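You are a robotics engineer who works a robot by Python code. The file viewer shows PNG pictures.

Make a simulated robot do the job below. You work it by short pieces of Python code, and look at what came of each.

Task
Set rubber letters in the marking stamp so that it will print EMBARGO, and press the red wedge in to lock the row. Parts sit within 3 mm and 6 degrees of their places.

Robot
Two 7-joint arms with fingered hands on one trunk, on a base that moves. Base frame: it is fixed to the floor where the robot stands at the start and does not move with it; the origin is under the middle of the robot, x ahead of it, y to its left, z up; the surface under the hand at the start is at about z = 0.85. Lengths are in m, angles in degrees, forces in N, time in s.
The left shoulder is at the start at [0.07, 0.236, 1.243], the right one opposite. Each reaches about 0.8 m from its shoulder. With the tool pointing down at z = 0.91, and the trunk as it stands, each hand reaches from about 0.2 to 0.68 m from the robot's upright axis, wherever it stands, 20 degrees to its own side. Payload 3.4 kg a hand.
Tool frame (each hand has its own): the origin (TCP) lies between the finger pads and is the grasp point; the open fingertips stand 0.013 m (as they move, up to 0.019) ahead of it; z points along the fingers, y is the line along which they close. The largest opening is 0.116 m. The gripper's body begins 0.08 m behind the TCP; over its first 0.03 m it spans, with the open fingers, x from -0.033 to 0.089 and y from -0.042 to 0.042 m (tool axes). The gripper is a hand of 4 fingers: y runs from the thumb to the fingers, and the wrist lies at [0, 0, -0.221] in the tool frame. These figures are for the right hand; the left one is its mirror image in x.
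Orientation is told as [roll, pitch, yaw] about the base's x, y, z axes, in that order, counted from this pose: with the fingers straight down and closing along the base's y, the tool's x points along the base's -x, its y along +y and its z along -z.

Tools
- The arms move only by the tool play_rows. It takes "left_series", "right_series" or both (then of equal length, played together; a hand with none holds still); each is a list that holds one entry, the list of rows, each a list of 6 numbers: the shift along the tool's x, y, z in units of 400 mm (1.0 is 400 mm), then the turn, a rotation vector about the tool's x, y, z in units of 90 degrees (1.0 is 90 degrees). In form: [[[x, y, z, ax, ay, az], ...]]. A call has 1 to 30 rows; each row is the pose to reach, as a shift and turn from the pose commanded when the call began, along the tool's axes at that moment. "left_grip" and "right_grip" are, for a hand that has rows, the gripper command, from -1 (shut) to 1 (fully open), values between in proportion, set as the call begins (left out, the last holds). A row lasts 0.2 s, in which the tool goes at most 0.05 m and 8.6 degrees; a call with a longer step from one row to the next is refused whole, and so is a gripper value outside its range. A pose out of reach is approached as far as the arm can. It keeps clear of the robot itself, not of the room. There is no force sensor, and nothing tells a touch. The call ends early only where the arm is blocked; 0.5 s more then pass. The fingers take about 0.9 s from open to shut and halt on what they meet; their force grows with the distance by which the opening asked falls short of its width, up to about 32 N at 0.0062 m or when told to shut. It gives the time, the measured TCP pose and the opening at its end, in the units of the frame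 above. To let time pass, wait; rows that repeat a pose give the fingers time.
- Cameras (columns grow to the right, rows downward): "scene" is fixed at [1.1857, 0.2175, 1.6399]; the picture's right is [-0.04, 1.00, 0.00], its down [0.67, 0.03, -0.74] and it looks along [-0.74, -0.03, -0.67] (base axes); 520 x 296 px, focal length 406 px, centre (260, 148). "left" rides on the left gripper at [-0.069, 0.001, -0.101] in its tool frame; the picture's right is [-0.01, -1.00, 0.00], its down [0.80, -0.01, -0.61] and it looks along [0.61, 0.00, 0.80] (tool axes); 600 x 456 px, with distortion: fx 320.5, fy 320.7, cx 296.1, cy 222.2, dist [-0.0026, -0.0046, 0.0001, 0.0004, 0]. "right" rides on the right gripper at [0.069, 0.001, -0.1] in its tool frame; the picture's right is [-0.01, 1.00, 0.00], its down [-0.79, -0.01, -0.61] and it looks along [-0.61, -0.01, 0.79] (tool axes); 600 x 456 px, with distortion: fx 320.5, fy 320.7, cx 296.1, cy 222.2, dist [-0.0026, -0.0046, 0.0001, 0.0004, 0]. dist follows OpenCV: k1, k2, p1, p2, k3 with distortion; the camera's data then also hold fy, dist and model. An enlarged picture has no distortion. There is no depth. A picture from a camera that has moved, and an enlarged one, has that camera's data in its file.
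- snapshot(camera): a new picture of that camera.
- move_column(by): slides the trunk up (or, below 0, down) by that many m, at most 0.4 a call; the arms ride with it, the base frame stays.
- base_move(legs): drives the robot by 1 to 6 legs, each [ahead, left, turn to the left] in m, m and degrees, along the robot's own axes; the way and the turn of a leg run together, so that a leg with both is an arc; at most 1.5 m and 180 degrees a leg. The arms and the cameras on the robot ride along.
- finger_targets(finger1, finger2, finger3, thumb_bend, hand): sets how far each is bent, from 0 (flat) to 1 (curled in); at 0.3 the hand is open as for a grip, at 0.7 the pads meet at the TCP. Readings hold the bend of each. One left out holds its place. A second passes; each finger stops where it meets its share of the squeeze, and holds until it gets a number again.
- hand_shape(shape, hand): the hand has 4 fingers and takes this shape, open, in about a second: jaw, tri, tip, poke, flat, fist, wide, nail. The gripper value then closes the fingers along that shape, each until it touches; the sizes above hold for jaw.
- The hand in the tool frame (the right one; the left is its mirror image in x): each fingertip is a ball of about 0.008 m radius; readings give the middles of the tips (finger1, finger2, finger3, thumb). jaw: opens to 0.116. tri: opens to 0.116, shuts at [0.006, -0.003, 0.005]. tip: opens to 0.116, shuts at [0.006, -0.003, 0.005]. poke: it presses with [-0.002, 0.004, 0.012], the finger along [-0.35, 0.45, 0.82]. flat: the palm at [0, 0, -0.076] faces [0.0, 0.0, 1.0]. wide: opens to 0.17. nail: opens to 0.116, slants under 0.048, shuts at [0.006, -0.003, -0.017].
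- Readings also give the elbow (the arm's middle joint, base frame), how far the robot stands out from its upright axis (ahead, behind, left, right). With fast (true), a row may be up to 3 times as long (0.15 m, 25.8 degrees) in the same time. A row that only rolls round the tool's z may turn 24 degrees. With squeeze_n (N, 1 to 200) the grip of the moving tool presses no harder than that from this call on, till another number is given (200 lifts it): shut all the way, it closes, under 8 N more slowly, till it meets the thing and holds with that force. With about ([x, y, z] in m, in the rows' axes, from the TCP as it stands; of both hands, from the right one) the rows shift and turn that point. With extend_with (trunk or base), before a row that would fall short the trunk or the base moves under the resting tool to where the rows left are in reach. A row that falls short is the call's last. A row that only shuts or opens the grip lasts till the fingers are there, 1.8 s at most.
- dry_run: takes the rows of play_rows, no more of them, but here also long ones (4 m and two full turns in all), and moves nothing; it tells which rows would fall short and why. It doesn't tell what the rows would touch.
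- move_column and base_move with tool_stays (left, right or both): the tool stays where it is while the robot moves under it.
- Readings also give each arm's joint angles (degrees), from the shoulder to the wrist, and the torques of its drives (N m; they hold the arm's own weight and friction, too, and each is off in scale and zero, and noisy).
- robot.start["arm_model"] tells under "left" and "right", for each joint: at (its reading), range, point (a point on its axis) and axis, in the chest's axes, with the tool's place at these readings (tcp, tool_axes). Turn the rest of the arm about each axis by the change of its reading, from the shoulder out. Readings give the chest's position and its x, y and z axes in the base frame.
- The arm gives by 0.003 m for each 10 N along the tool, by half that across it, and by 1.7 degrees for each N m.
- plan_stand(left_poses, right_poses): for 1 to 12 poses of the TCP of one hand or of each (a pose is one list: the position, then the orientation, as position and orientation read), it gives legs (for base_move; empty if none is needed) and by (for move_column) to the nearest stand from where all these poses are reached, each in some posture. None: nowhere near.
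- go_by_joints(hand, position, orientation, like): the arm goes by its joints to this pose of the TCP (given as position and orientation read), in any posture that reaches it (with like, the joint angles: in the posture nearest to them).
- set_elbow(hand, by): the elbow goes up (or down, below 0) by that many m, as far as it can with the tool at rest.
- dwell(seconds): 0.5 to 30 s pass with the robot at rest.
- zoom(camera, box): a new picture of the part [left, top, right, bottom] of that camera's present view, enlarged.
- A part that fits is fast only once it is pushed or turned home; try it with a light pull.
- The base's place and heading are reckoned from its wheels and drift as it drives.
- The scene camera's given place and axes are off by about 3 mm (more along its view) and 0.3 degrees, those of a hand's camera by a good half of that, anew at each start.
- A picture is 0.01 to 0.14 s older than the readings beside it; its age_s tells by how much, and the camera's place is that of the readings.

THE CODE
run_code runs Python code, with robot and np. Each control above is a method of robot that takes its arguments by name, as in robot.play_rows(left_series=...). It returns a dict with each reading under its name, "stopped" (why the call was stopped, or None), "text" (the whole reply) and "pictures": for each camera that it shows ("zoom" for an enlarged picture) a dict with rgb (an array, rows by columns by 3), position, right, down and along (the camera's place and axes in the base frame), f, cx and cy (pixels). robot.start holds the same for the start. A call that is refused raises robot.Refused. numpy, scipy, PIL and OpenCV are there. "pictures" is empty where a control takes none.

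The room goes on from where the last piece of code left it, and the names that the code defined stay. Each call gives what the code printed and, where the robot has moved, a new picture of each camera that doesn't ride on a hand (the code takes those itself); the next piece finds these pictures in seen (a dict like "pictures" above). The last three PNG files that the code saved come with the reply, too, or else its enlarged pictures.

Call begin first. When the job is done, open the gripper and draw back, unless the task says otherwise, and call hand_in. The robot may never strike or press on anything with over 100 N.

Request:
begin()

```text
The code runs in /workdir/runs/start0.
time: 0.0
left_position: [0.3104, 0.3822, 1.146]
left_orientation: [-0.1, 0.1, 0.0]
left_grip_width: 0.1158
left_shape: jaw
left_bend: [0.3, 0.3, 0.3, 0.3]
left_fingertips: [[-0.019, 0.0659, 0.0053], [0.0187, 0.066, 0.0045], [0.0192, -0.066, 0.0047], [-0.0189, -0.066, 0.0042]]
left_joint angles: [-47.5, 82.5, 76.2, 128.0, 104.2, -115.3, 124.3]
left_joint torques: [4.4, 6.39, 5.29, -0.83, -0.04, -0.03, -0.07]
left_elbow: [0.0697, 0.5107, 1.2311]
right_position: [0.411, 0.0063, 1.2002]
right_orientation: [0.0, 0.0, -0.1]
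right_grip_width: 0.1158
right_shape: jaw
right_bend: [0.3, 0.3, 0.3, 0.3]
right_fingertips: [[0.0191, 0.0664, 0.0049], [-0.0188, 0.0662, 0.0053], [-0.0185, -0.0667, 0.0041], [0.0188, -0.066, 0.0049]]
right_joint angles: [97.2, 10.6, -66.0, 89.0, 97.2, -115.2, -8.4]
right_joint torques: [16.56, 0.95, 6.45, -1.2, -0.02, 0.03, -0.12]
right_elbow: [0.3402, -0.2614, 1.2889]
trunk travel left (down, up): [-0.75, 0.19]
robot x, y, heading: [0.003, 0.0007, 0.1]
stands out: [0.452, 0.263, 0.577, 0.326]
chest position: [0.0028, 0.002, 1.2429]
chest axes: [[1.0, 0.0, -0.0021], [0.0, 1.0, -0.0015], [0.0021, 0.0015, 1.0]]
at 0 s; pictures: scene
```

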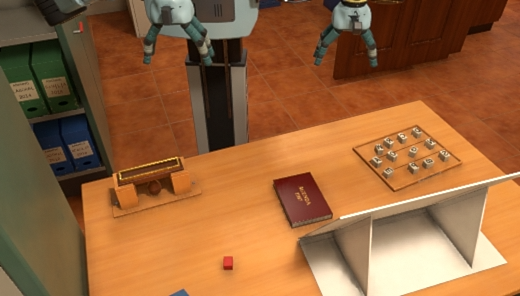

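```python
from PIL import Image
import cv2
print(robot.start.keys())
print(robot.start['arm_model'])
def save(p,name,scale=1):
    im=Image.fromarray(p['rgb'].astype(np.uint8))
    if scale!=1: im=im.resize((int(im.width*scale),int(im.height*scale)),Image.LANCZOS)
    im.save(name)
z1=robot.zoom(camera='scene',box=[100,140,220,230])['pictures']['zoom']
z2=robot.zoom(camera='scene',box=[345,110,470,200])['pictures']['zoom']
s=robot.snapshot(camera='scene')['pictures']['scene']
save(z1,'a.png');save(z2,'b.png');save(s,'c.png',2.5)
print({k:v for k,v in z1.items() if k!='rgb'},z1['rgb'].shape)
```

```text
dict_keys(['stopped', 'text', 'time', 'left_position', 'left_orientation', 'left_grip_width', 'left_shape', 'left_bend', 'left_fingertips', 'left_joint angles', 'left_joint torques', 'left_elbow', 'right_position', 'right_orientation', 'right_grip_width', 'right_shape', 'right_bend', 'right_fingertips', 'right_joint angles', 'right_joint torques', 'right_elbow', 'trunk travel left (down, up)', 'robot x, y, heading', 'stands out', 'chest position', 'chest axes', 'pictures', 'arm_model'])
{'left': {'at': [-47.49, 82.52, 76.2, 127.97, 104.23, -115.32, 124.34], 'range': [[-66.0, 170.0], [-23.0, 147.0], [-147.0, 147.0], [2.0, 144.0], [-164.0, 164.0], [-115.0, 115.0], [-172.0, 172.0]], 'point': [[0.0673, 0.1673, 0.0005], [0.0673, 0.2342, 0.0006], [0.0595, 0.3156, -0.0065], [0.0661, 0.5091, -0.0094], [0.1516, 0.484, 0.0387], [0.3053, 0.3786, 0.1273], [0.3055, 0.3787, 0.0723]], 'axis': [[0.0, -1.0, -0.0015], [0.6773, 0.0011, -0.7357], [0.0957, -0.9916, 0.0867], [0.4838, -0.0297, -0.8747], [-0.7447, 0.5111, -0.4293], [-0.5646, -0.8254, -0.0032], [-0.0032, -0.0016, 1.0]], 'slides': [False, False, False, False, False, False, False], 'tcp': [0.306, 0.3789, -0.0941], 'tool_axes': [[-1.0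, 0.0006, -0.0032], [0.0006, 1.0, 0.0016], [0.0032, 0.0016, -1.0]]}, 'right': {'at': [97.22, 10.65, -65.99, 89.02, 97.21, -115.21, -8.44], 'range': [[-66.0, 170.0], [-23.0, 147.0], [-147.0, 147.0], [2.0, 144.0], [-164.0, 164.0], [-115.0, 115.0], [-172.0, 172.0]], 'point': [[0.0673, -0.171, 0.0], [0.0673, -0.2379, -0.0001], [0.1473, -0.2531, 0.0102], [0.3372, -0.2628, 0.0464], [0.3779, -0.1817, 0.0914], [0.4052, 0.0027, 0.1798], [0.4055, 0.0028, 0.1248]], 'axis': [[0.0, -1.0, -0.0015], [0.1278, 0.0015, -0.9918], [0.9747, -0.185, 0.1253], [-0.1913, -0.4012, 0.8958], [0.1321, 0.8938, 0.4286], [0.9889, -0.1483, 0.0046], [0.0049, 0.0022, -1.0]], 'slides': [False, False, False, False, False, False, False], 'tcp': [0.4063, 0.0032, -0.0416], 'tool_axes': [[-1.0, 0.0017, -0.0049], [0.0016, 1.0, 0.0022], [0.0049, 0.0022, -1.0]]}}
{'position': array([1.1857, 0.2175, 1.6399]), 'right': array([-0.0442,  0.999 ,  0.    ]), 'down': array([ 0.6713,  0.0297, -0.7406]), 'along': array([-0.7399, -0.0328, -0.6719]), 'f': 1333.7, 'cx': 588.9, 'cy': 26.3, 'age_s': 0.096} (296, 520, 3)
at 0 s; pictures: a.png, b.png, c.png
```

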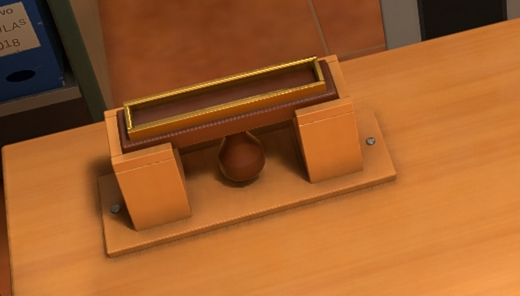

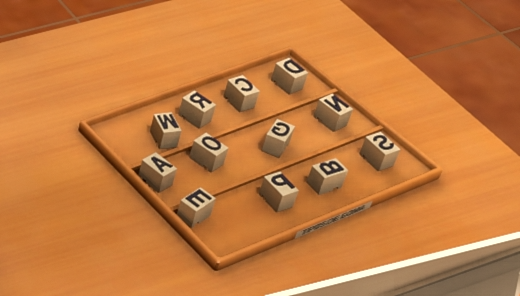

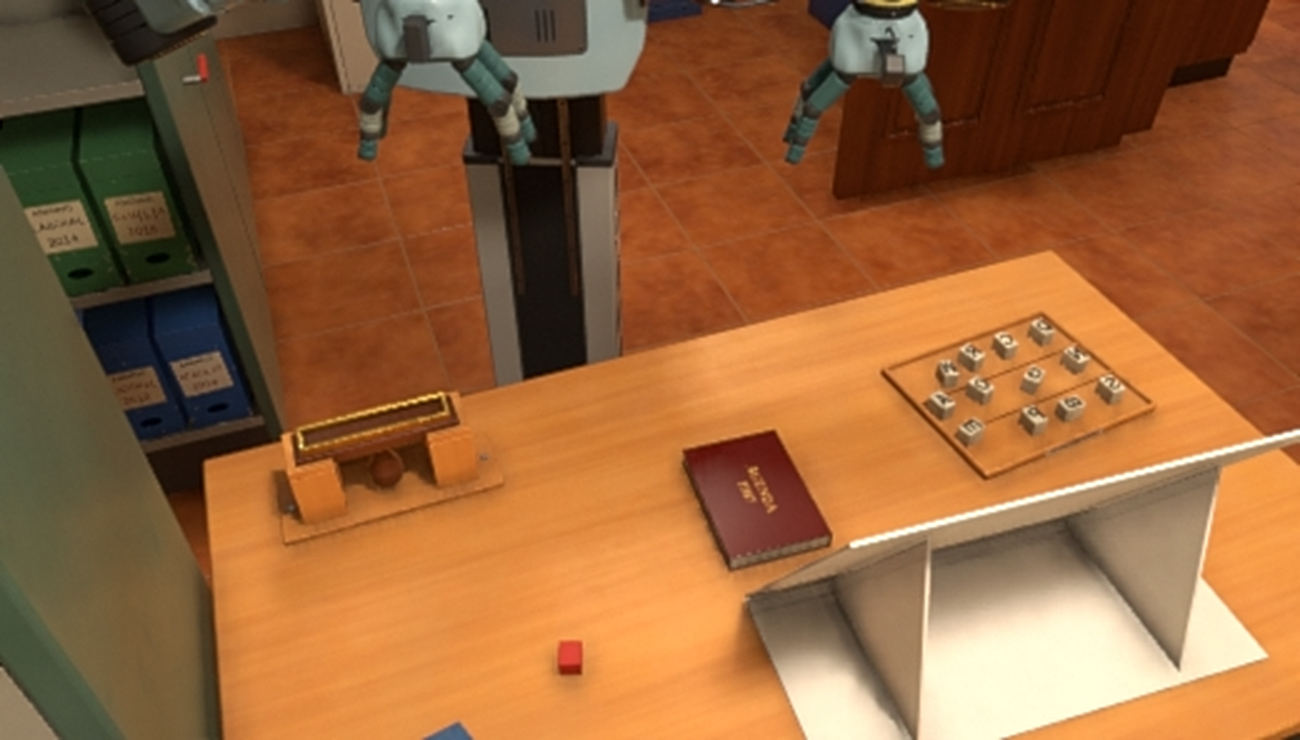

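```python
from scipy.spatial.transform import Rotation as Rot
np.set_printoptions(precision=4,suppress=True)
def ray(p,u,v):
    f=p['f']; fy=p.get('fy',f)
    x=(u-p['cx'])/f; y=(v-p['cy'])/fy
    if 'dist' in p and p['dist'] is not None:
        K=np.array([[f,0,p['cx']],[0,fy,p['cy']],[0,0,1.]])
        xy=cv2.undistortPoints(np.array([[[u,v]]],float),K,np.array(p['dist'],float))[0,0]; x,y=xy
    d=np.array(p['along'])+x*np.array(p['right'])+y*np.array(p['down'])
    return np.array(p['position']),d/np.linalg.norm(d)
def hit(p,u,v,z):
    o,d=ray(p,u,v); return o+d*(z-o[2])/d[2]
def proj(p,P):
    d=np.array(P)-np.array(p['position']); z=d@np.array(p['along'])
    return np.array([p['cx']+p['f']*(d@np.array(p['right']))/z, p['cy']+p.get('fy',p['f'])*(d@np.array(p['down']))/z])
def tri(rays):
    A=np.zeros((3,3));b=np.zeros(3)
    for o,d in rays:
        M=np.eye(3)-np.outer(d,d);A+=M;b+=M@o
    P=np.linalg.solve(A,b)
    return P,[np.linalg.norm(np.cross(P-o,d)) for o,d in rays]
for n,(u,v) in dict(tl=(82,184),tr=(422,101),tray1=(353,149),tray2=(417,125),tray3=(462,162),tray4=(394,190),wedge=(228,265),st1=(114,217),st2=(201,194),book=(303,200),sh1=(300,240),sh2=(507,262)).items():
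    print(n,hit(s,u,v,0.85))
L=robot.snapshot(camera='left')['pictures']['left'];R=robot.snapshot(camera='right')['pictures']['right']
save(L,'a.png',1.5);save(R,'b.png',1.5)
print({k:v for k,v in L.items() if k!='rgb'});print({k:v for k,v in R.items() if k!='rgb'})
```

```text
tl [ 0.478  -0.2844  0.85  ]
tr [0.0598 0.7066 0.85  ]
tray1 [0.3083 0.4478 0.85  ]
tray2 [0.1886 0.6593 0.85  ]
tray3 [0.3491 0.7451 0.85  ]
tray4 [0.4629 0.5345 0.85  ]
wedge [0.7016 0.1256 0.85  ]
st1 [ 0.5821 -0.166   0.85  ]
st2 [0.4988 0.0349 0.85  ]
book [0.5074 0.2968 0.85  ]
sh1 [0.629  0.2857 0.85  ]
sh2 [0.6669 0.7417 0.85  ]
{'position': array([0.3801, 0.384 , 1.2482]), 'right': array([ 0.0089, -1.    ,  0.0012]), 'down': array([-0.795 , -0.0064,  0.6066]), 'along': array([-0.6066, -0.0064, -0.795 ]), 'f': 320.5, 'cx': 296.1, 'cy': 222.2, 'fy': 320.7, 'dist': array([-0.0026, -0.0046,  0.0001,  0.0004,  0.    ]), 'model': 'radial', 'age_s': 0.041}
{'position': array([0.3437, 0.0087, 1.3001]), 'right': array([ 0.0112,  0.9999, -0.0002]), 'down': array([ 0.7941, -0.0088,  0.6076]), 'along': array([ 0.6075, -0.0069, -0.7943]), 'f': 320.5, 'cx': 296.1, 'cy': 222.2, 'fy': 320.7, 'dist': array([-0.0026, -0.0046,  0.0001,  0.0004,  0.    ]), 'model': 'radial', 'age_s': 0.027}
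at 0 s; pictures: a.png, b.png
```

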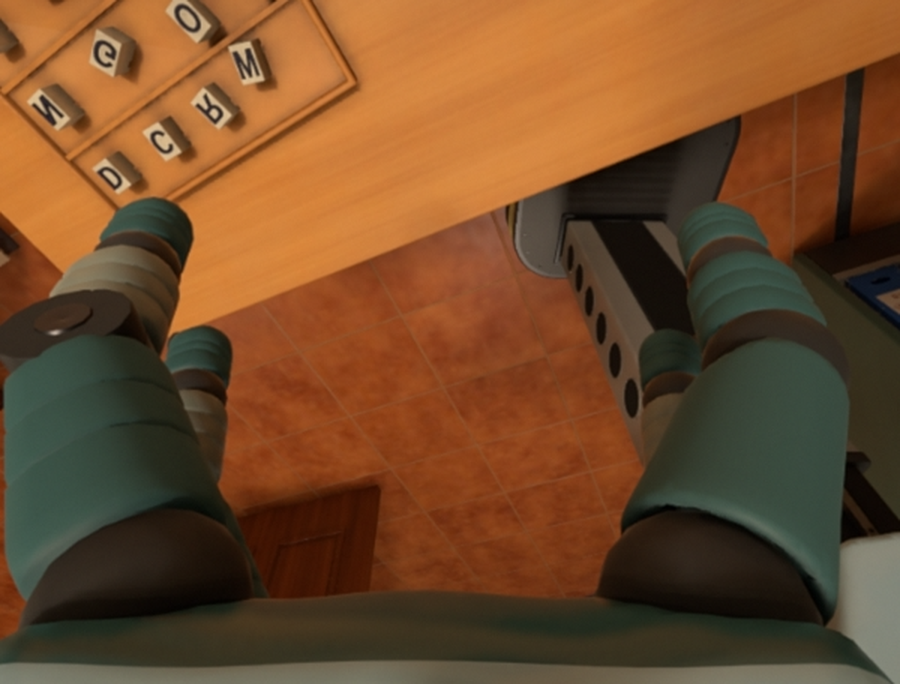

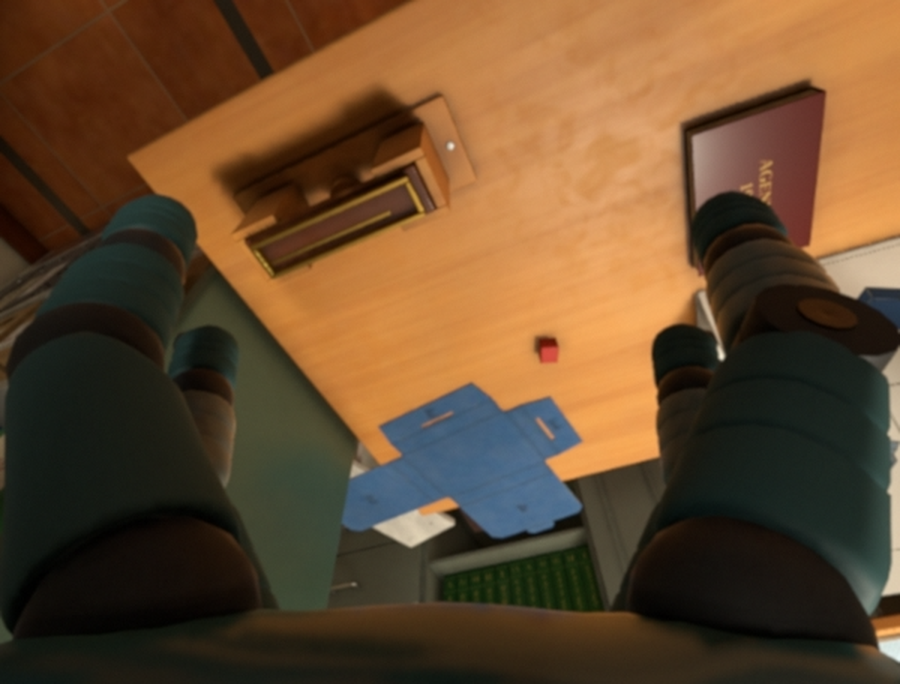

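```python
z1=robot.zoom(camera='right',box=[150,70,310,200])['pictures']['zoom']
z2=robot.zoom(camera='right',box=[340,213,390,253])['pictures']['zoom']
z3=robot.zoom(camera='left',box=[0,0,200,150])['pictures']['zoom']
save(z1,'a.png',1.7);save(z2,'b.png');save(z3,'c.png',1.7)
```

```text
at 0 s; pictures: a.png, b.png, c.png
```

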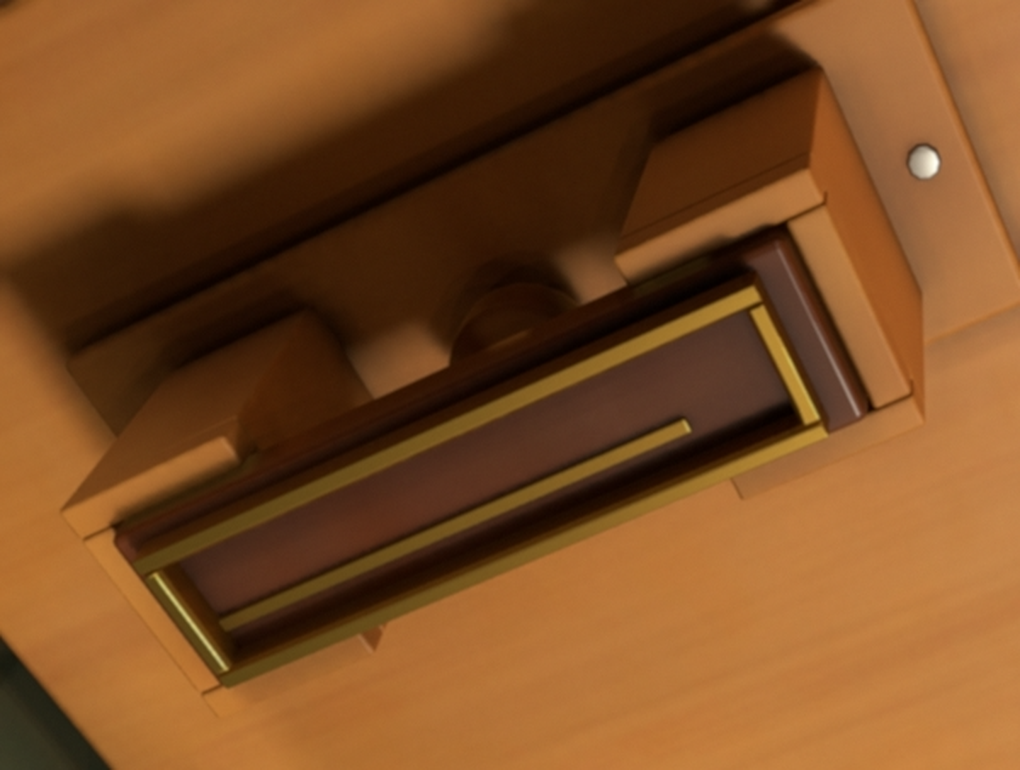

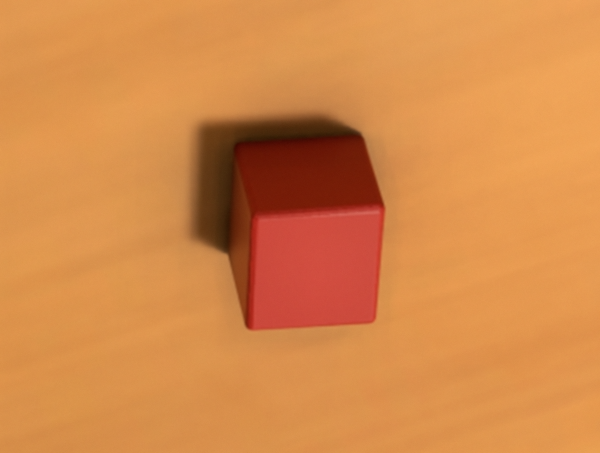

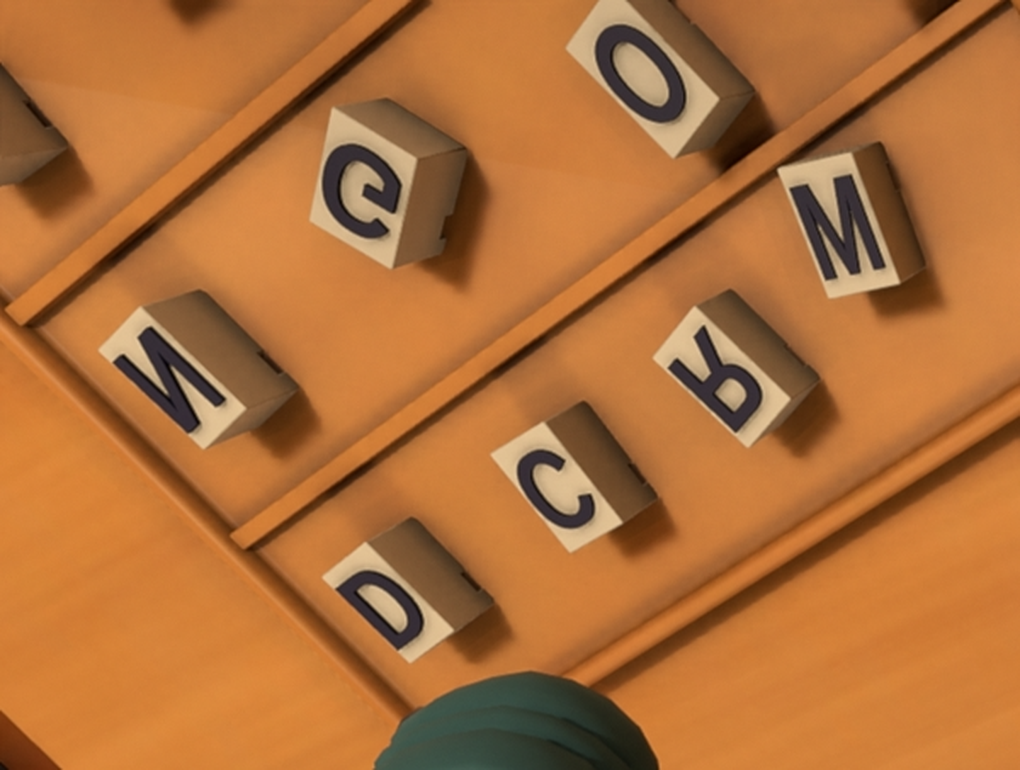

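```python
R0=np.diag([-1.,1,-1])
def ori2R(o): return Rot.from_euler('xyz',o,degrees=True).as_matrix()@R0
def R2ori(Rm): return Rot.from_matrix(Rm@R0.T).as_euler('xyz',degrees=True)
last=dict(robot.start)
def upd(r):
    global last
    for k,v in r.items():
        if k not in('pictures',): last[k]=v
    return r
def pose(h): return np.array(last[h+'_position'],float),ori2R(last[h+'_orientation'])
def show(h):
    print(h,last[h+'_position'],last[h+'_orientation'],'w',last[h+'_grip_width'],'j',last[h+'_joint angles'],'stop',last.get('stopped'))
r=upd(robot.hand_shape(shape='tip',hand='left'))
print(r['text'])
for nm,P in dict(stamp=[0.53,-0.07,0.96],tray=[0.33,0.6,0.88],wedge=[0.7,0.125,0.87]).items():
    for yaw in (113,-67):
        try: print(nm,yaw,robot.plan_stand(left_poses=[P+[0,0,yaw]])['text'])
        except Exception as e: print(e)
L=robot.snapshot(camera='left')['pictures']['left'];save(L,'a.png',1.5)
```

```text
time: 0.9
left_position: [0.3106, 0.3823, 1.1462]
left_orientation: [-0.1, 0.1, 0.0]
left_grip_width: 0.1158
left_shape: tip
left_bend: [0.3, 0.3, 0.3, 0.3]
left_fingertips: [[-0.019, 0.0659, 0.0053], [0.0187, 0.066, 0.0045], [0.0192, -0.066, 0.0047], [-0.0189, -0.066, 0.0042]]
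left_joint angles: [-47.5, 82.6, 76.2, 127.8, 104.3, -115.3, 124.3]
left_joint torques: [4.47, 6.4, 5.34, -0.9, -0.01, -0.02, -0.07]
left_elbow: [0.0697, 0.5107, 1.2311]
right_position: [0.4107, 0.0066, 1.2002]
right_orientation: [-0.1, 0.0, -0.1]
right_grip_width: 0.1158
right_shape: jaw
right_bend: [0.3, 0.3, 0.3, 0.3]
right_fingertips: [[0.0191, 0.0664, 0.0049], [-0.0188, 0.0662, 0.0053], [-0.0185, -0.0667, 0.0041], [0.0188, -0.066, 0.0049]]
right_joint angles: [97.2, 10.5, -66.0, 88.9, 97.2, -115.3, -8.4]
right_joint torques: [17.11, 0.62, 6.38, -1.24, -0.05, 0.03, -0.1]
right_elbow: [0.3386, -0.2607, 1.2893]
trunk travel left (down, up): [-0.75, 0.19]
robot x, y, heading: [0.003, 0.0007, 0.1]
stands out: [0.451, 0.263, 0.577, 0.326]
chest position: [0.0027, 0.0021, 1.2429]
chest axes: [[1.0, 0.0, -0.0021], [0.0, 1.0, -0.0015], [0.0021, 0.0015, 1.0]]
stamp 113 legs: [[0.15, -0.075, 0.0]]
by: 0.0
stamp -67 legs: [[0.15, -0.075, 0.0]]
by: 0.0
tray 113 legs: []
by: -0.1
tray -67 legs: []
by: -0.1
wedge 113 legs: [[0.225, 0.0, 0.0]]
by: 0.0
wedge -67 legs: [[0.225, 0.0, 0.0]]
by: 0.0
at 1 s; pictures: scene, a.png
```

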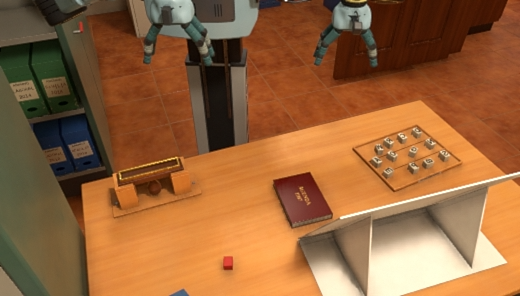

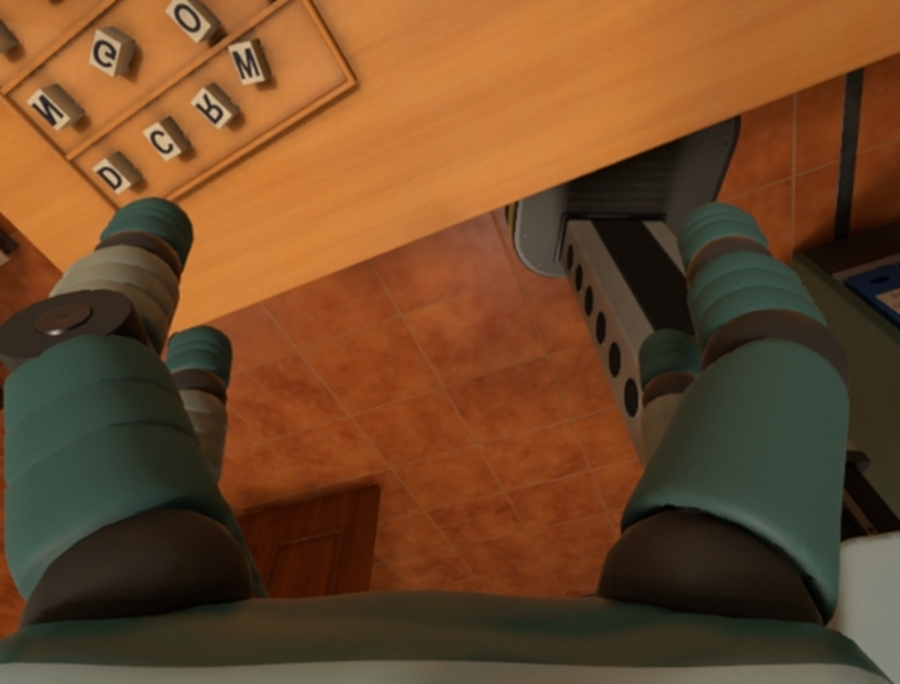

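```python
def grip(h,g,n=3,**kw):
    return upd(robot.play_rows(**{h+'_series':[[[0,0,0,0,0,0]]*n],h+'_grip':g},**kw))
for g in (0,-0.3,-0.5,-0.65,-0.8,-1):
    r=grip('left',g)
    print(g,r['left_grip_width'],r['left_bend'],r['left_fingertips'])
    if g==-0.65:
        L=robot.snapshot(camera='left')['pictures']['left'];save(L,'a.png',1.5)
        z=robot.zoom(camera='scene',box=[300,0,400,80])['pictures']['zoom'];save(z,'b.png',1.5)
```

```text
0 0.0581 [0.5, 0.5, 0.5, 0.5] [[-0.0191, 0.0367, 0.0043], [0.0188, 0.0372, 0.0047], [0.019, -0.0371, 0.0042], [-0.0193, -0.0371, 0.0045]]
-0.3 0.0403 [0.56, 0.56, 0.56, 0.56] [[-0.0186, 0.0279, 0.0046], [0.0195, 0.0277, 0.0049], [0.0188, -0.028, 0.0042], [-0.0179, -0.0277, 0.004]]
-0.5 0.0282 [0.6, 0.6, 0.6, 0.6] [[-0.0188, 0.0229, 0.0054], [0.0194, 0.0223, 0.0053], [0.0185, -0.022, 0.0052], [-0.019, -0.022, 0.0053]]
-0.65 0.0205 [0.63, 0.63, 0.63, 0.62] [[-0.0194, 0.0183, 0.0047], [0.0192, 0.018, 0.004], [0.0187, -0.0176, 0.0048], [-0.0185, -0.0184, 0.0047]]
-0.8 0.0104 [0.69, 0.68, 0.68, 0.67] [[-0.0191, 0.0099, 0.0036], [0.0189, 0.0111, 0.0038], [0.0189, -0.0108, 0.0034], [-0.0194, -0.0123, 0.0036]]
-1 0.0 [0.71, 0.72, 0.72, 0.7] [[-0.019, 0.0064, 0.0045], [0.0188, 0.004, 0.0045], [0.0187, -0.0049, 0.0034], [-0.0198, -0.003, 0.0028]]
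at 11 s; pictures: scene, a.png, b.png
```

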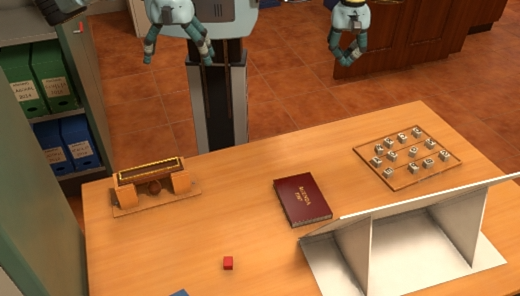

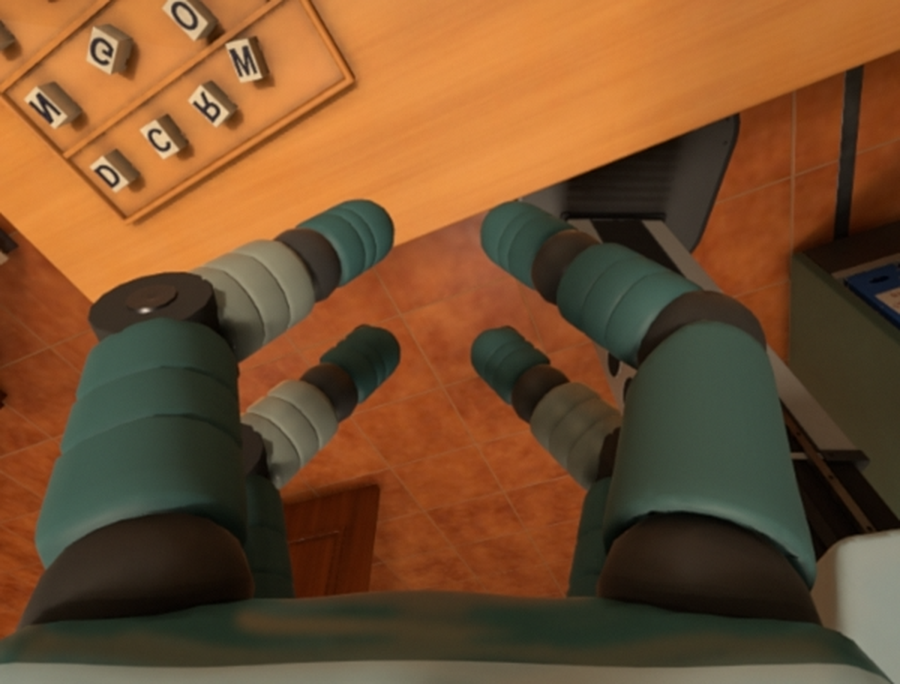

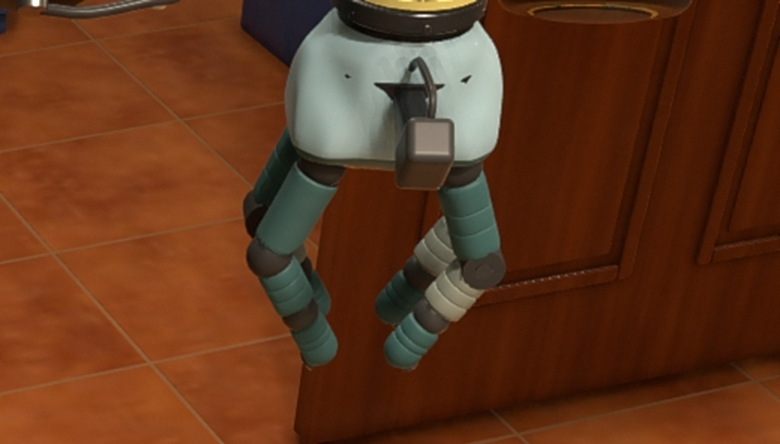

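```python
import time
grip('left',1)
def rows_to(h,P,Rm,step=0.04,astep=7.0,nmin=1,ease=True):
    p,Rc=pose(h)
    d=Rc.T@(np.array(P)-p); rv=Rot.from_matrix(Rc.T@Rm).as_rotvec(degrees=True)
    n=max(nmin,int(np.ceil(np.linalg.norm(d)/step)),int(np.ceil(np.linalg.norm(rv)/astep)))
    return [list(np.r_[d*(i+1)/n/0.4,rv*(i+1)/n/90]) for i in range(n)]
def move(h,P,Rm=None,step=0.04,astep=7.0,nmin=1,hold=0,verbose=False,**kw):
    if Rm is None: Rm=pose(h)[1]
    for it in range(6):
        rows=rows_to(h,P,Rm,step,astep,nmin)
        done=len(rows)+hold<=30
        rows=(rows+[rows[-1]]*hold)[:30]
        r=upd(robot.play_rows(**{h+'_series':[rows]},**kw))
        if r['stopped']: print('STOPPED',r['stopped']); break
        if done: break
    p,Rc=pose(h)
    e=np.array(P)-p; ea=np.linalg.norm(Rot.from_matrix(Rc.T@Rm).as_rotvec(degrees=True))
    if verbose or np.linalg.norm(e)>0.003 or ea>1.5: print(h,'err mm',e*1000,'deg %.2f'%ea)
    return r
def dry(h,P,Rm):
    return robot.dry_run(**{h+'_series':[rows_to(h,P,Rm,0.08,14)]})['text']
def Rtool(h,yaw,tilt=0):
    # tilt>0: camera looks more straight down (far pair lower)
    sgn=-1 if h=='left' else 1
    return ori2R([0,0,yaw])@Rot.from_euler('y',sgn*tilt,degrees=True).as_matrix()
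CAMP={'left':np.array([-0.069,0.001,-0.101]),'right':np.array([0.069,0.001,-0.1])}
CAMA={'left':np.array([0.61,0,0.8]),'right':np.array([-0.61,-0.01,0.79])}
def lookpose(h,T,dist,yaw,tilt):
    Rm=Rtool(h,yaw,tilt); a=Rm@CAMA[h]; a/=np.linalg.norm(a)
    return np.array(T)-a*dist-Rm@CAMP[h],Rm
for t in (0,20,37):
    print(t,Rtool('left',0,t)@CAMA['left'],Rtool('right',0,t)@CAMA['right'])
P,Rm=lookpose('left',[0.33,0.59,0.87],0.27,23,25);print(P,R2ori(Rm));print(dry('left',P,Rm))
P,Rm=lookpose('right',[0.53,-0.07,0.93],0.24,23,25);print(P,R2ori(Rm));print(dry('right',P,Rm))
```

```text
0 [-0.61  0.   -0.8 ] [ 0.61 -0.01 -0.79]
20 [-0.2996  0.     -0.9604] [ 0.303 -0.01  -0.951]
37 [-0.0057  0.     -1.006 ] [ 0.0117 -0.01   -0.998 ]
[0.3652 0.6038 1.0131] [  0. -25.  23.]
every row is in reach
left fingertips at the last pose, as now bent (base frame): [[0.357, 0.672, 1.016], [0.325, 0.659, 1.0], [0.376, 0.538, 1.0], [0.408, 0.551, 1.016]]
[ 0.4996 -0.0814  1.0443] [ 0. 25. 23.]
every row is in reach
right fingertips at the last pose, as now bent (base frame): [[0.456, -0.029, 1.048], [0.487, -0.015, 1.032], [0.539, -0.137, 1.032], [0.507, -0.15, 1.048]]
at 12 s; pictures: scene
```

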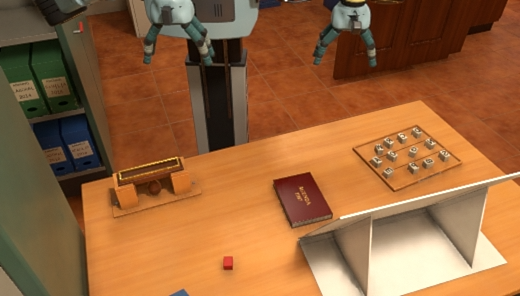

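```python
def snap(h): return robot.snapshot(camera=h)['pictures'][h]
def zoom(h,box): return robot.zoom(camera=h,box=[int(round(b)) for b in box])['pictures']['zoom']
P,Rm=lookpose('left',[0.40,0.55,0.87],0.42,23,37);print(P);print(dry('left',P,Rm))
move('left',P,Rm);show('left')
L1=snap('left');save(L1,'a.png',1.5)
P,Rm=lookpose('right',[0.53,-0.07,0.93],0.26,23,25)
move('right',P,Rm);show('right')
R1=snap('right');save(R1,'b.png',1.5)
```

```text
[0.4078 0.5522 1.1678]
every row is in reach
left fingertips at the last pose, as now bent (base frame): [[0.398, 0.619, 1.175], [0.37, 0.608, 1.152], [0.422, 0.487, 1.152], [0.449, 0.499, 1.175]]
left [0.4064, 0.5516, 1.1666] [0.2, -36.9, 23.2] w 0.1158 j [-44.0, 68.2, 74.5, 117.0, 70.3, -88.9, 115.0] stop None
right [0.4956, -0.0849, 1.0631] [0.0, 25.0, 22.9] w 0.1158 j [95.8, 7.8, -96.7, 53.3, 108.0, -111.7, -66.1] stop None
at 17 s; pictures: scene, a.png, b.png
```

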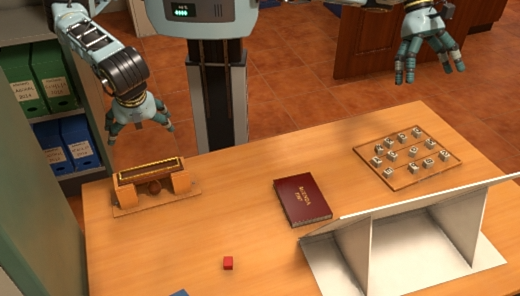

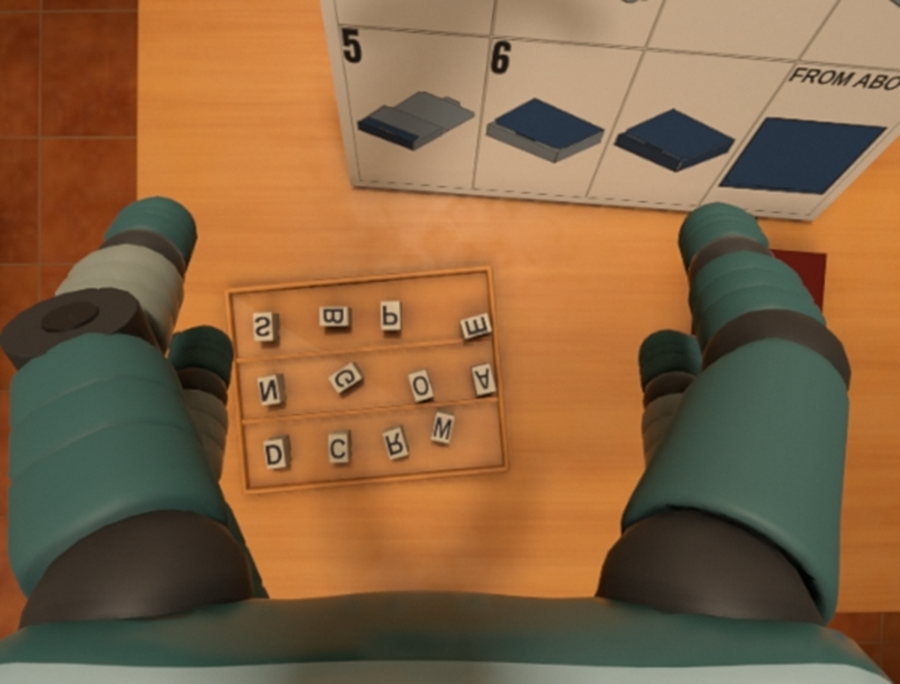

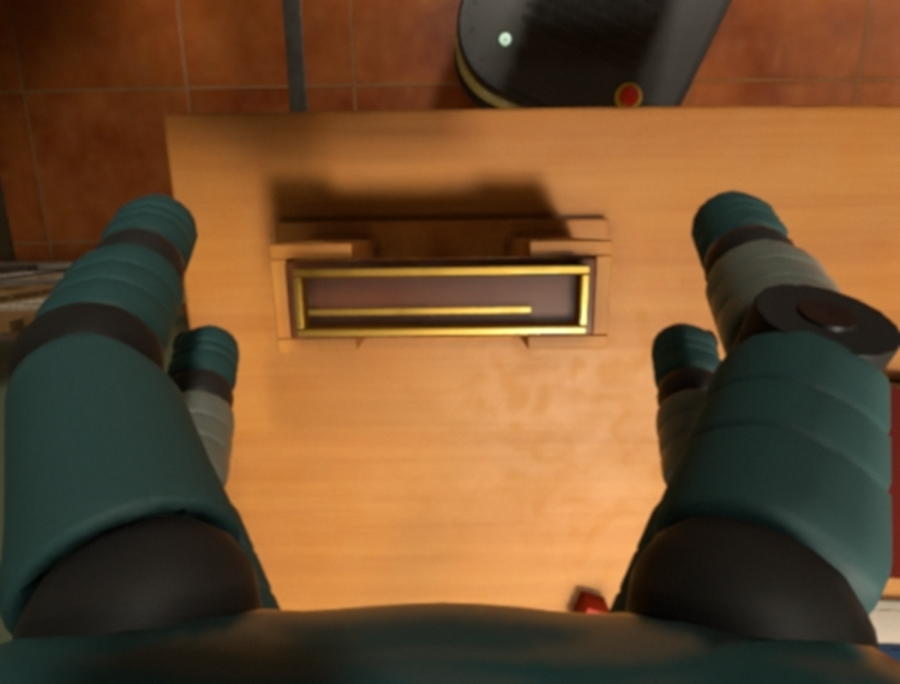

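```python
ZL1=zoom('left',[145,170,345,335]);save(ZL1,'a.png',2)
ZR1=zoom('right',[175,130,415,245]);save(ZR1,'b.png',2)
print({k:v for k,v in ZL1.items() if k!='rgb'},ZL1['rgb'].shape)
print({k:v for k,v in ZR1.items() if k!='rgb'},ZR1['rgb'].shape)
```

```text
{'position': array([0.4025, 0.5515, 1.2901]), 'right': array([ 0.4003, -0.9165,  0.0023]), 'down': array([-0.9164, -0.4003,  0.0046]), 'along': array([-0.0033, -0.004 , -1.    ]), 'f': 879.7, 'cx': 440.6, 'cy': 143.3, 'age_s': 0.029} (453, 600, 3)
{'position': array([ 0.4778, -0.0909,  1.1834]), 'right': array([-0.3837,  0.9235, -0.0056]), 'down': array([0.9019, 0.376 , 0.2126]), 'along': array([ 0.1984,  0.0765, -0.9772]), 'f': 800.6, 'cx': 302.9, 'cy': 313.2, 'age_s': 0.049} (453, 600, 3)
at 17 s; pictures: a.png, b.png
```

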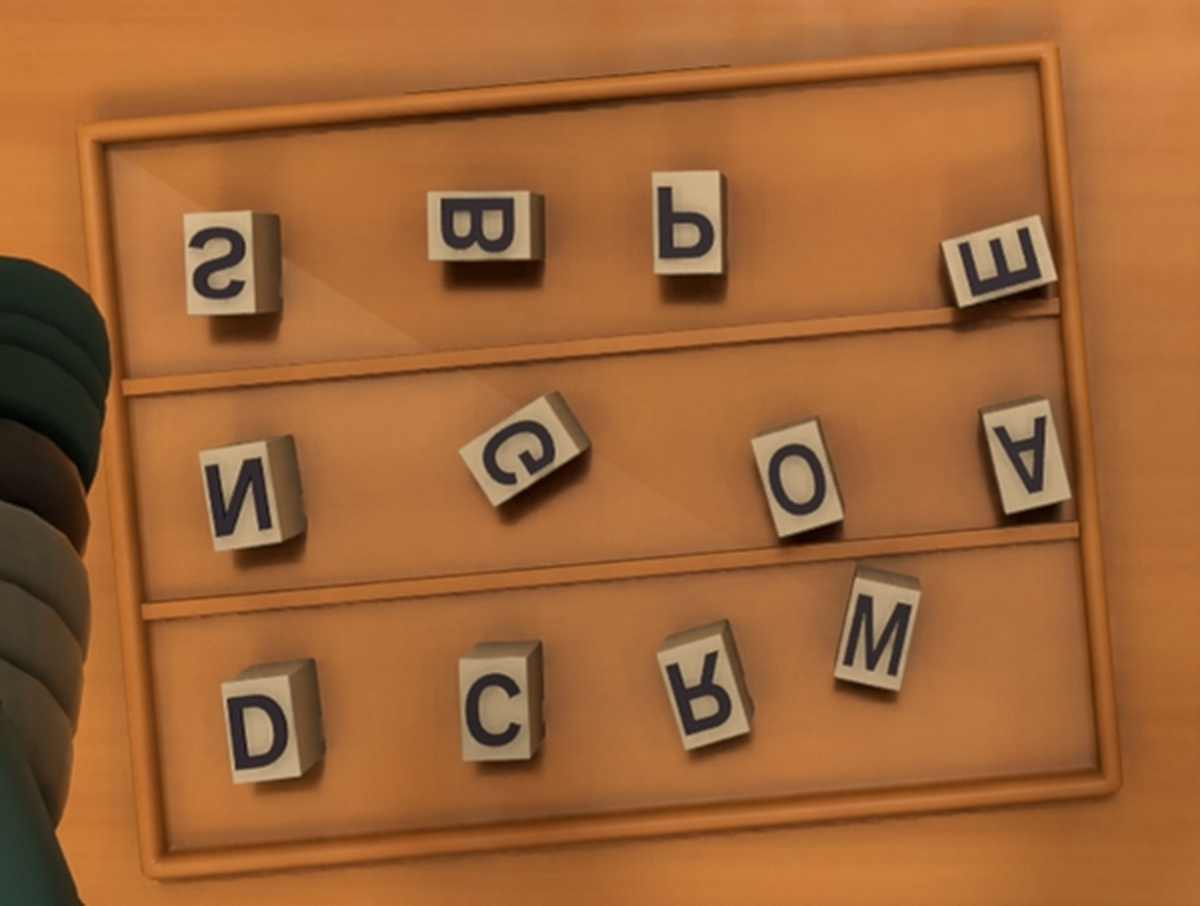

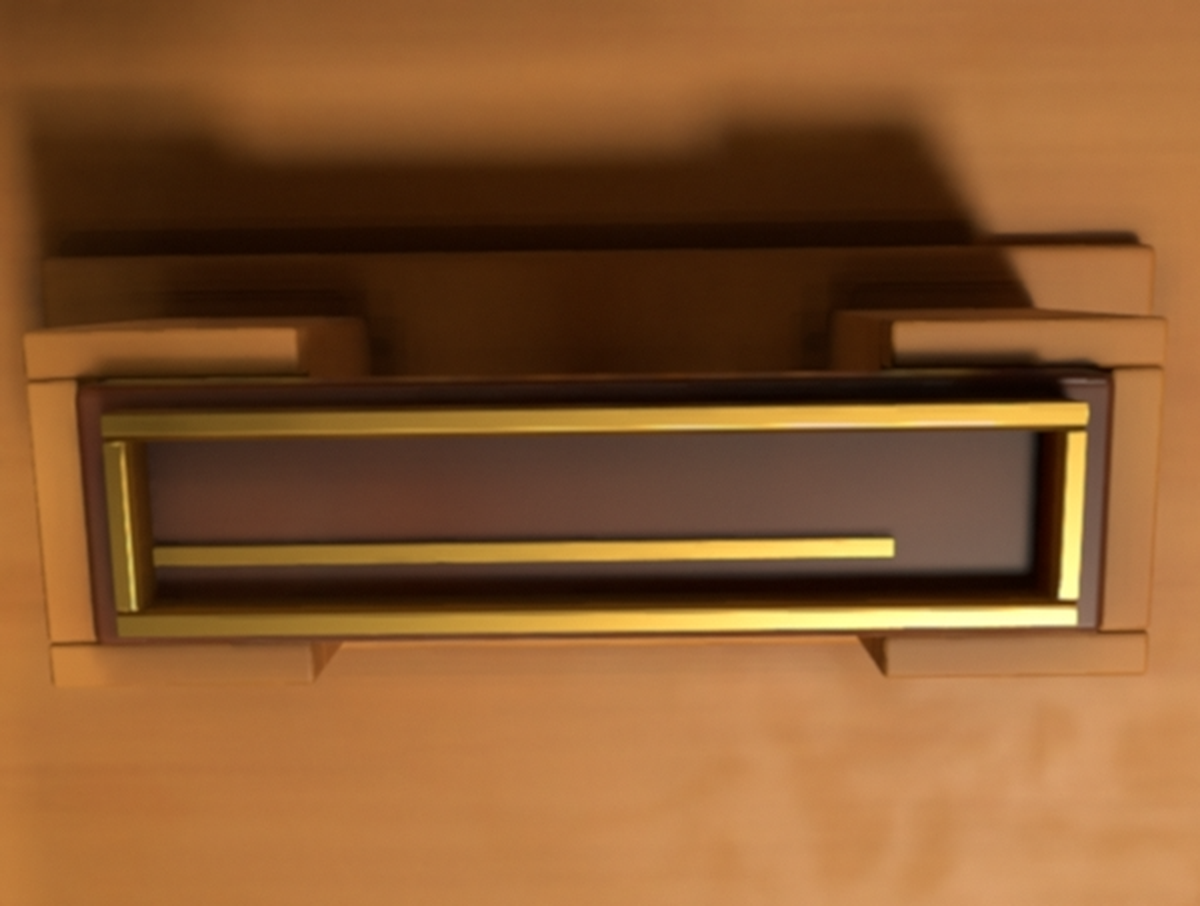

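```python
def zoom_at(h,T,halfw):
    # zoom on a world point, halfw = half width in m
    p,Rc=pose(h); c=p+Rc@CAMP[h]
    s0=snap(h); uv=proj(s0,T); d=(np.array(T)-s0['position'])@s0['along']
    w=max(halfw/d*320,25); hh=w*0.755
    return zoom(h,[max(0,uv[0]-w),max(0,uv[1]-hh),min(600,uv[0]+w),min(456,uv[1]+hh)])
ST=np.array([0.535,-0.072,0.94])
P,Rm=lookpose('right',ST,0.24,23,-12);print(P,dry('right',P,Rm))
move('right',P,Rm);show('right')
ZR2=zoom_at('right',ST,0.095);save(ZR2,'a.png',2)
P,Rm=lookpose('left',[0.345,0.555,0.87],0.26,23,45);print(P,dry('left',P,Rm))
move('left',P,Rm);show('left')
ZL2=zoom_at('left',[0.345,0.555,0.87],0.10);save(ZL2,'b.png',2)
```

```text
[ 0.4473 -0.1077  1.0118] every row is in reach
right fingertips at the last pose, as now bent (base frame): [[0.405, -0.053, 1.004], [0.439, -0.038, 1.012], [0.491, -0.159, 1.011], [0.457, -0.174, 1.004]]
right err mm [-0.6988 -2.7002 -1.8628] deg 0.18
right [0.448, -0.105, 1.0137] [-0.1, -12.1, 22.9] w 0.1158 j [97.5, 43.8, -100.1, 117.2, 82.9, -75.6, -38.2] stop None
[0.3343 0.5494 1.0075] every row is in reach
left fingertips at the last pose, as now bent (base frame): [[0.326, 0.616, 1.018], [0.301, 0.607, 0.991], [0.352, 0.485, 0.992], [0.376, 0.496, 1.018]]
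left [0.334, 0.5504, 1.0071] [-0.2, -45.0, 23.0] w 0.1158 j [-48.8, 29.7, 60.0, 131.7, 52.1, -63.3, 99.5] stop None
at 20 s; pictures: scene, a.png, b.png
```

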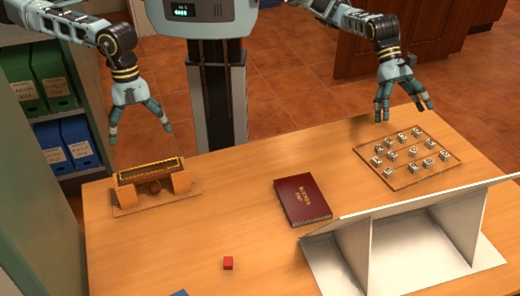

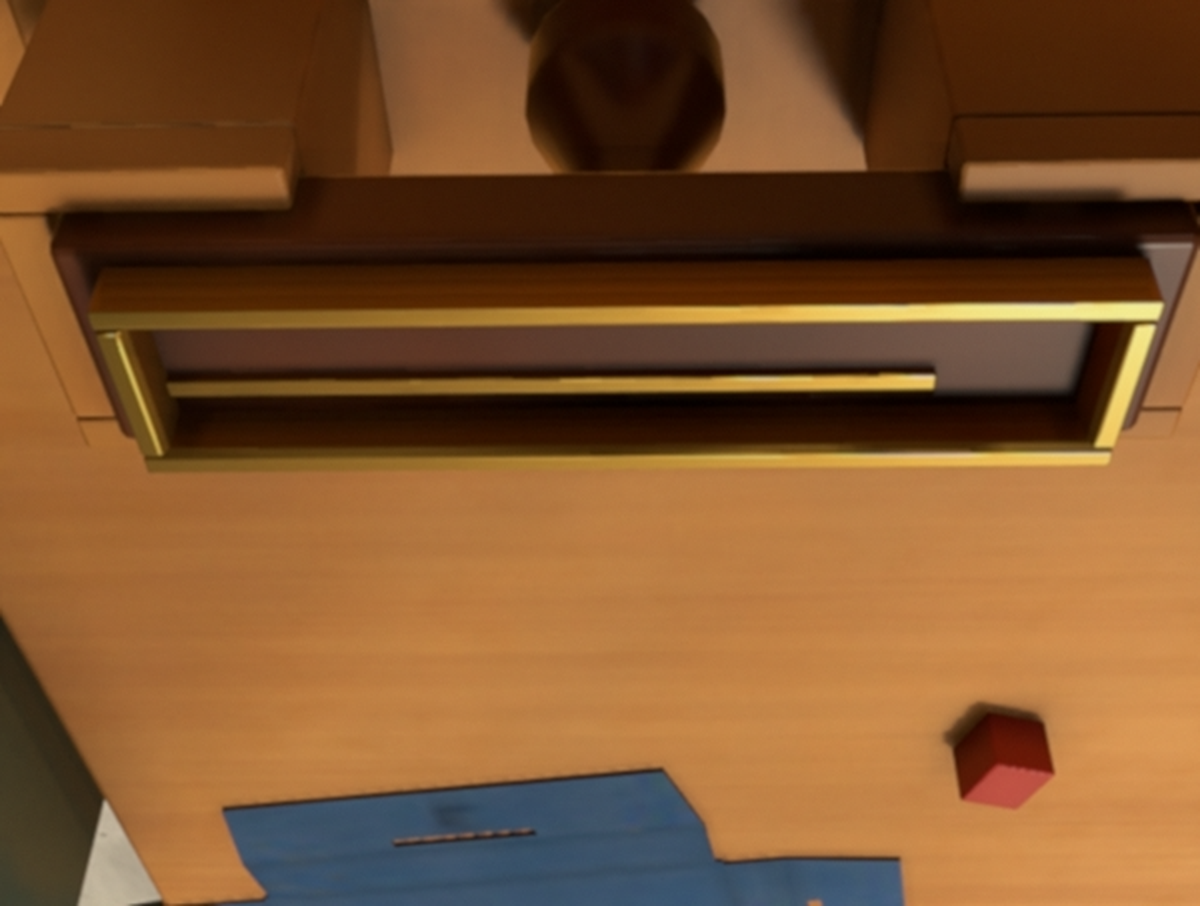

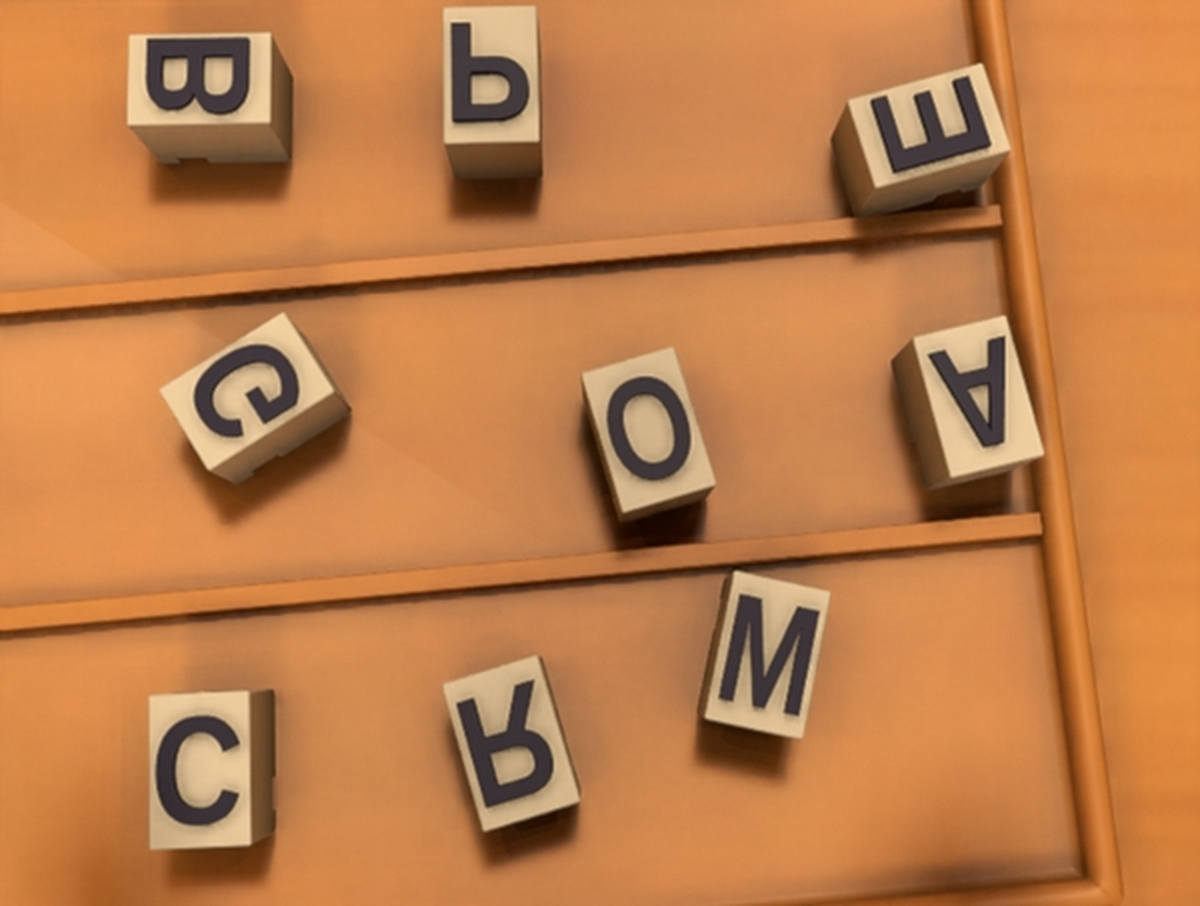

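```python
def T2(pa,a,pb,b,sc=2):
    P,e=tri([ray(pa,a[0]/sc,a[1]/sc),ray(pb,b[0]/sc,b[1]/sc)]);return P,e
th=np.radians(22.9);U=np.array([np.cos(th),np.sin(th),0]);V=np.array([-np.sin(th),np.cos(th),0])
def uvz(P): return np.array([P@U,P@V,P[2]])
for n,a,b in [('no-',(103,415),(90,313)),('no+',(1088,403),(1162,303)),('ni-',(103,441),(97,331)),('ni+',(1088,429),(1158,321)),('fi-',(118,614),(145,457)),('fi+',(1078,603),(1111,450)),('fo-',(118,638),(147,472)),('fo+',(1078,625),(1108,464)),('rib1',(894,538),(935,374)),('rib2',(894,556),(935,390)),('rib0',(154,557),(168,389)),('floor f+',(1032,573),(1076,397)),('cradle',(893,322),(960,163))]:
    P,e=T2(ZR1,a,ZR2,b);print(n,P,uvz(P)*1000,np.array(e)*1000)
for n,a,b in [('B1',(428,191),(129,35)),('B2',(530,191),(272,33)),('B3',(530,262),(272,123)),('B4',(428,262),(127,125)),('Bb',(544,259),(292,161)),('E1',(941,243),(847,100)),('E2',(1039,215),(984,64)),('E3',(1058,280),(1010,149)),('E4',(959,308),(875,187)),('C1',(459,658),(149,694)),('C3',(528,759),(250,846)),('Cb',(542,641),(274,690)),('div',(1079,523),(1041,514))]:
    P,e=T2(ZL1,a,ZL2,b);print(n,P,uvz(P)*1000,np.array(e)*1000)
```

```text
no- [ 0.524  -0.151   0.9502] [ 423.9174 -343.0191  950.1855] [1.0106 1.0106]
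no+ [ 0.4673 -0.0204  0.951 ] [ 422.55   -200.6001  950.9884] [1.0431 1.0431]
ni- [ 0.5276 -0.1498  0.9497] [ 427.7378 -343.3381  949.7141] [1.1126 1.1126]
ni+ [ 0.4706 -0.0185  0.9505] [ 426.3142 -200.1381  950.4879] [1.1396 1.1396]
fi- [ 0.5511 -0.1395  0.9501] [ 453.3937 -342.9743  950.1112] [0.986 0.986]
fi+ [ 0.4943 -0.0087  0.951 ] [ 451.958 -200.381  951.001] [1.0358 1.0358]
fo- [ 0.5547 -0.1385  0.9499] [ 457.0951 -343.4784  949.8628] [0.8262 0.8262]
fo+ [ 0.4973 -0.0071  0.9508] [ 455.3201 -200.0671  950.8165] [1.1051 1.1051]
rib1 [ 0.4965 -0.0362  0.9437] [ 443.3198 -226.5268  943.6699] [1.1053 1.1053]
rib2 [ 0.4989 -0.035   0.9444] [ 445.938  -226.4026  944.3943] [1.2667 1.2667]
rib0 [ 0.5428 -0.1388  0.9433] [ 445.9767 -339.0854  943.258 ] [0.9449 0.9449]
floor f+ [ 0.4932 -0.0142  0.9433] [ 448.7966 -205.0322  943.2742] [1.3675 1.3675]
cradle [ 0.4672 -0.0486  0.9355] [ 411.4345 -226.5642  935.5175] [0.8663 0.8663]
B1 [0.379  0.6572 0.8728] [604.8295 457.9738 872.821 ] [0.1089 0.1089]
B2 [0.3887 0.6348 0.8737] [605.0743 433.5567 873.7423] [0.1819 0.1819]
B3 [0.3736 0.6274 0.8764] [588.2788 432.6302 876.4005] [0.3913 0.3913]
B4 [0.3639 0.6497 0.8754] [588.021  456.9466 875.3698] [0.2973 0.2973]
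Bb [0.374  0.6288 0.8534] [589.2196 433.7081 853.3781] [0.3923 0.3923]
E1 [0.4162 0.5408 0.875 ] [593.8375 336.1927 875.0248] [0.2556 0.2556]
E2 [0.4315 0.522  0.8747] [600.6423 312.9589 874.6666] [0.4382 0.4382]
E3 [0.4193 0.5122 0.8749] [585.5151 308.6665 874.9274] [0.0407 0.0407]
E4 [0.4038 0.5308 0.8756] [578.5608 331.8037 875.6166] [0.238 0.238]
C1 [0.2801 0.6064 0.8722] [494.0202 449.5746 872.2187] [0.0836 0.0836]
C3 [0.2648 0.5815 0.8723] [470.2254 432.6633 872.2723] [0.3218 0.3218]
Cb [0.2868 0.5916 0.8535] [494.3902 433.3339 853.5188] [0.1699 0.1699]
div [0.3672 0.4817 0.8585] [525.7335 300.8272 858.4599] [0.3335 0.3335]
at 20 s; pictures: none, as the robot has not moved
```

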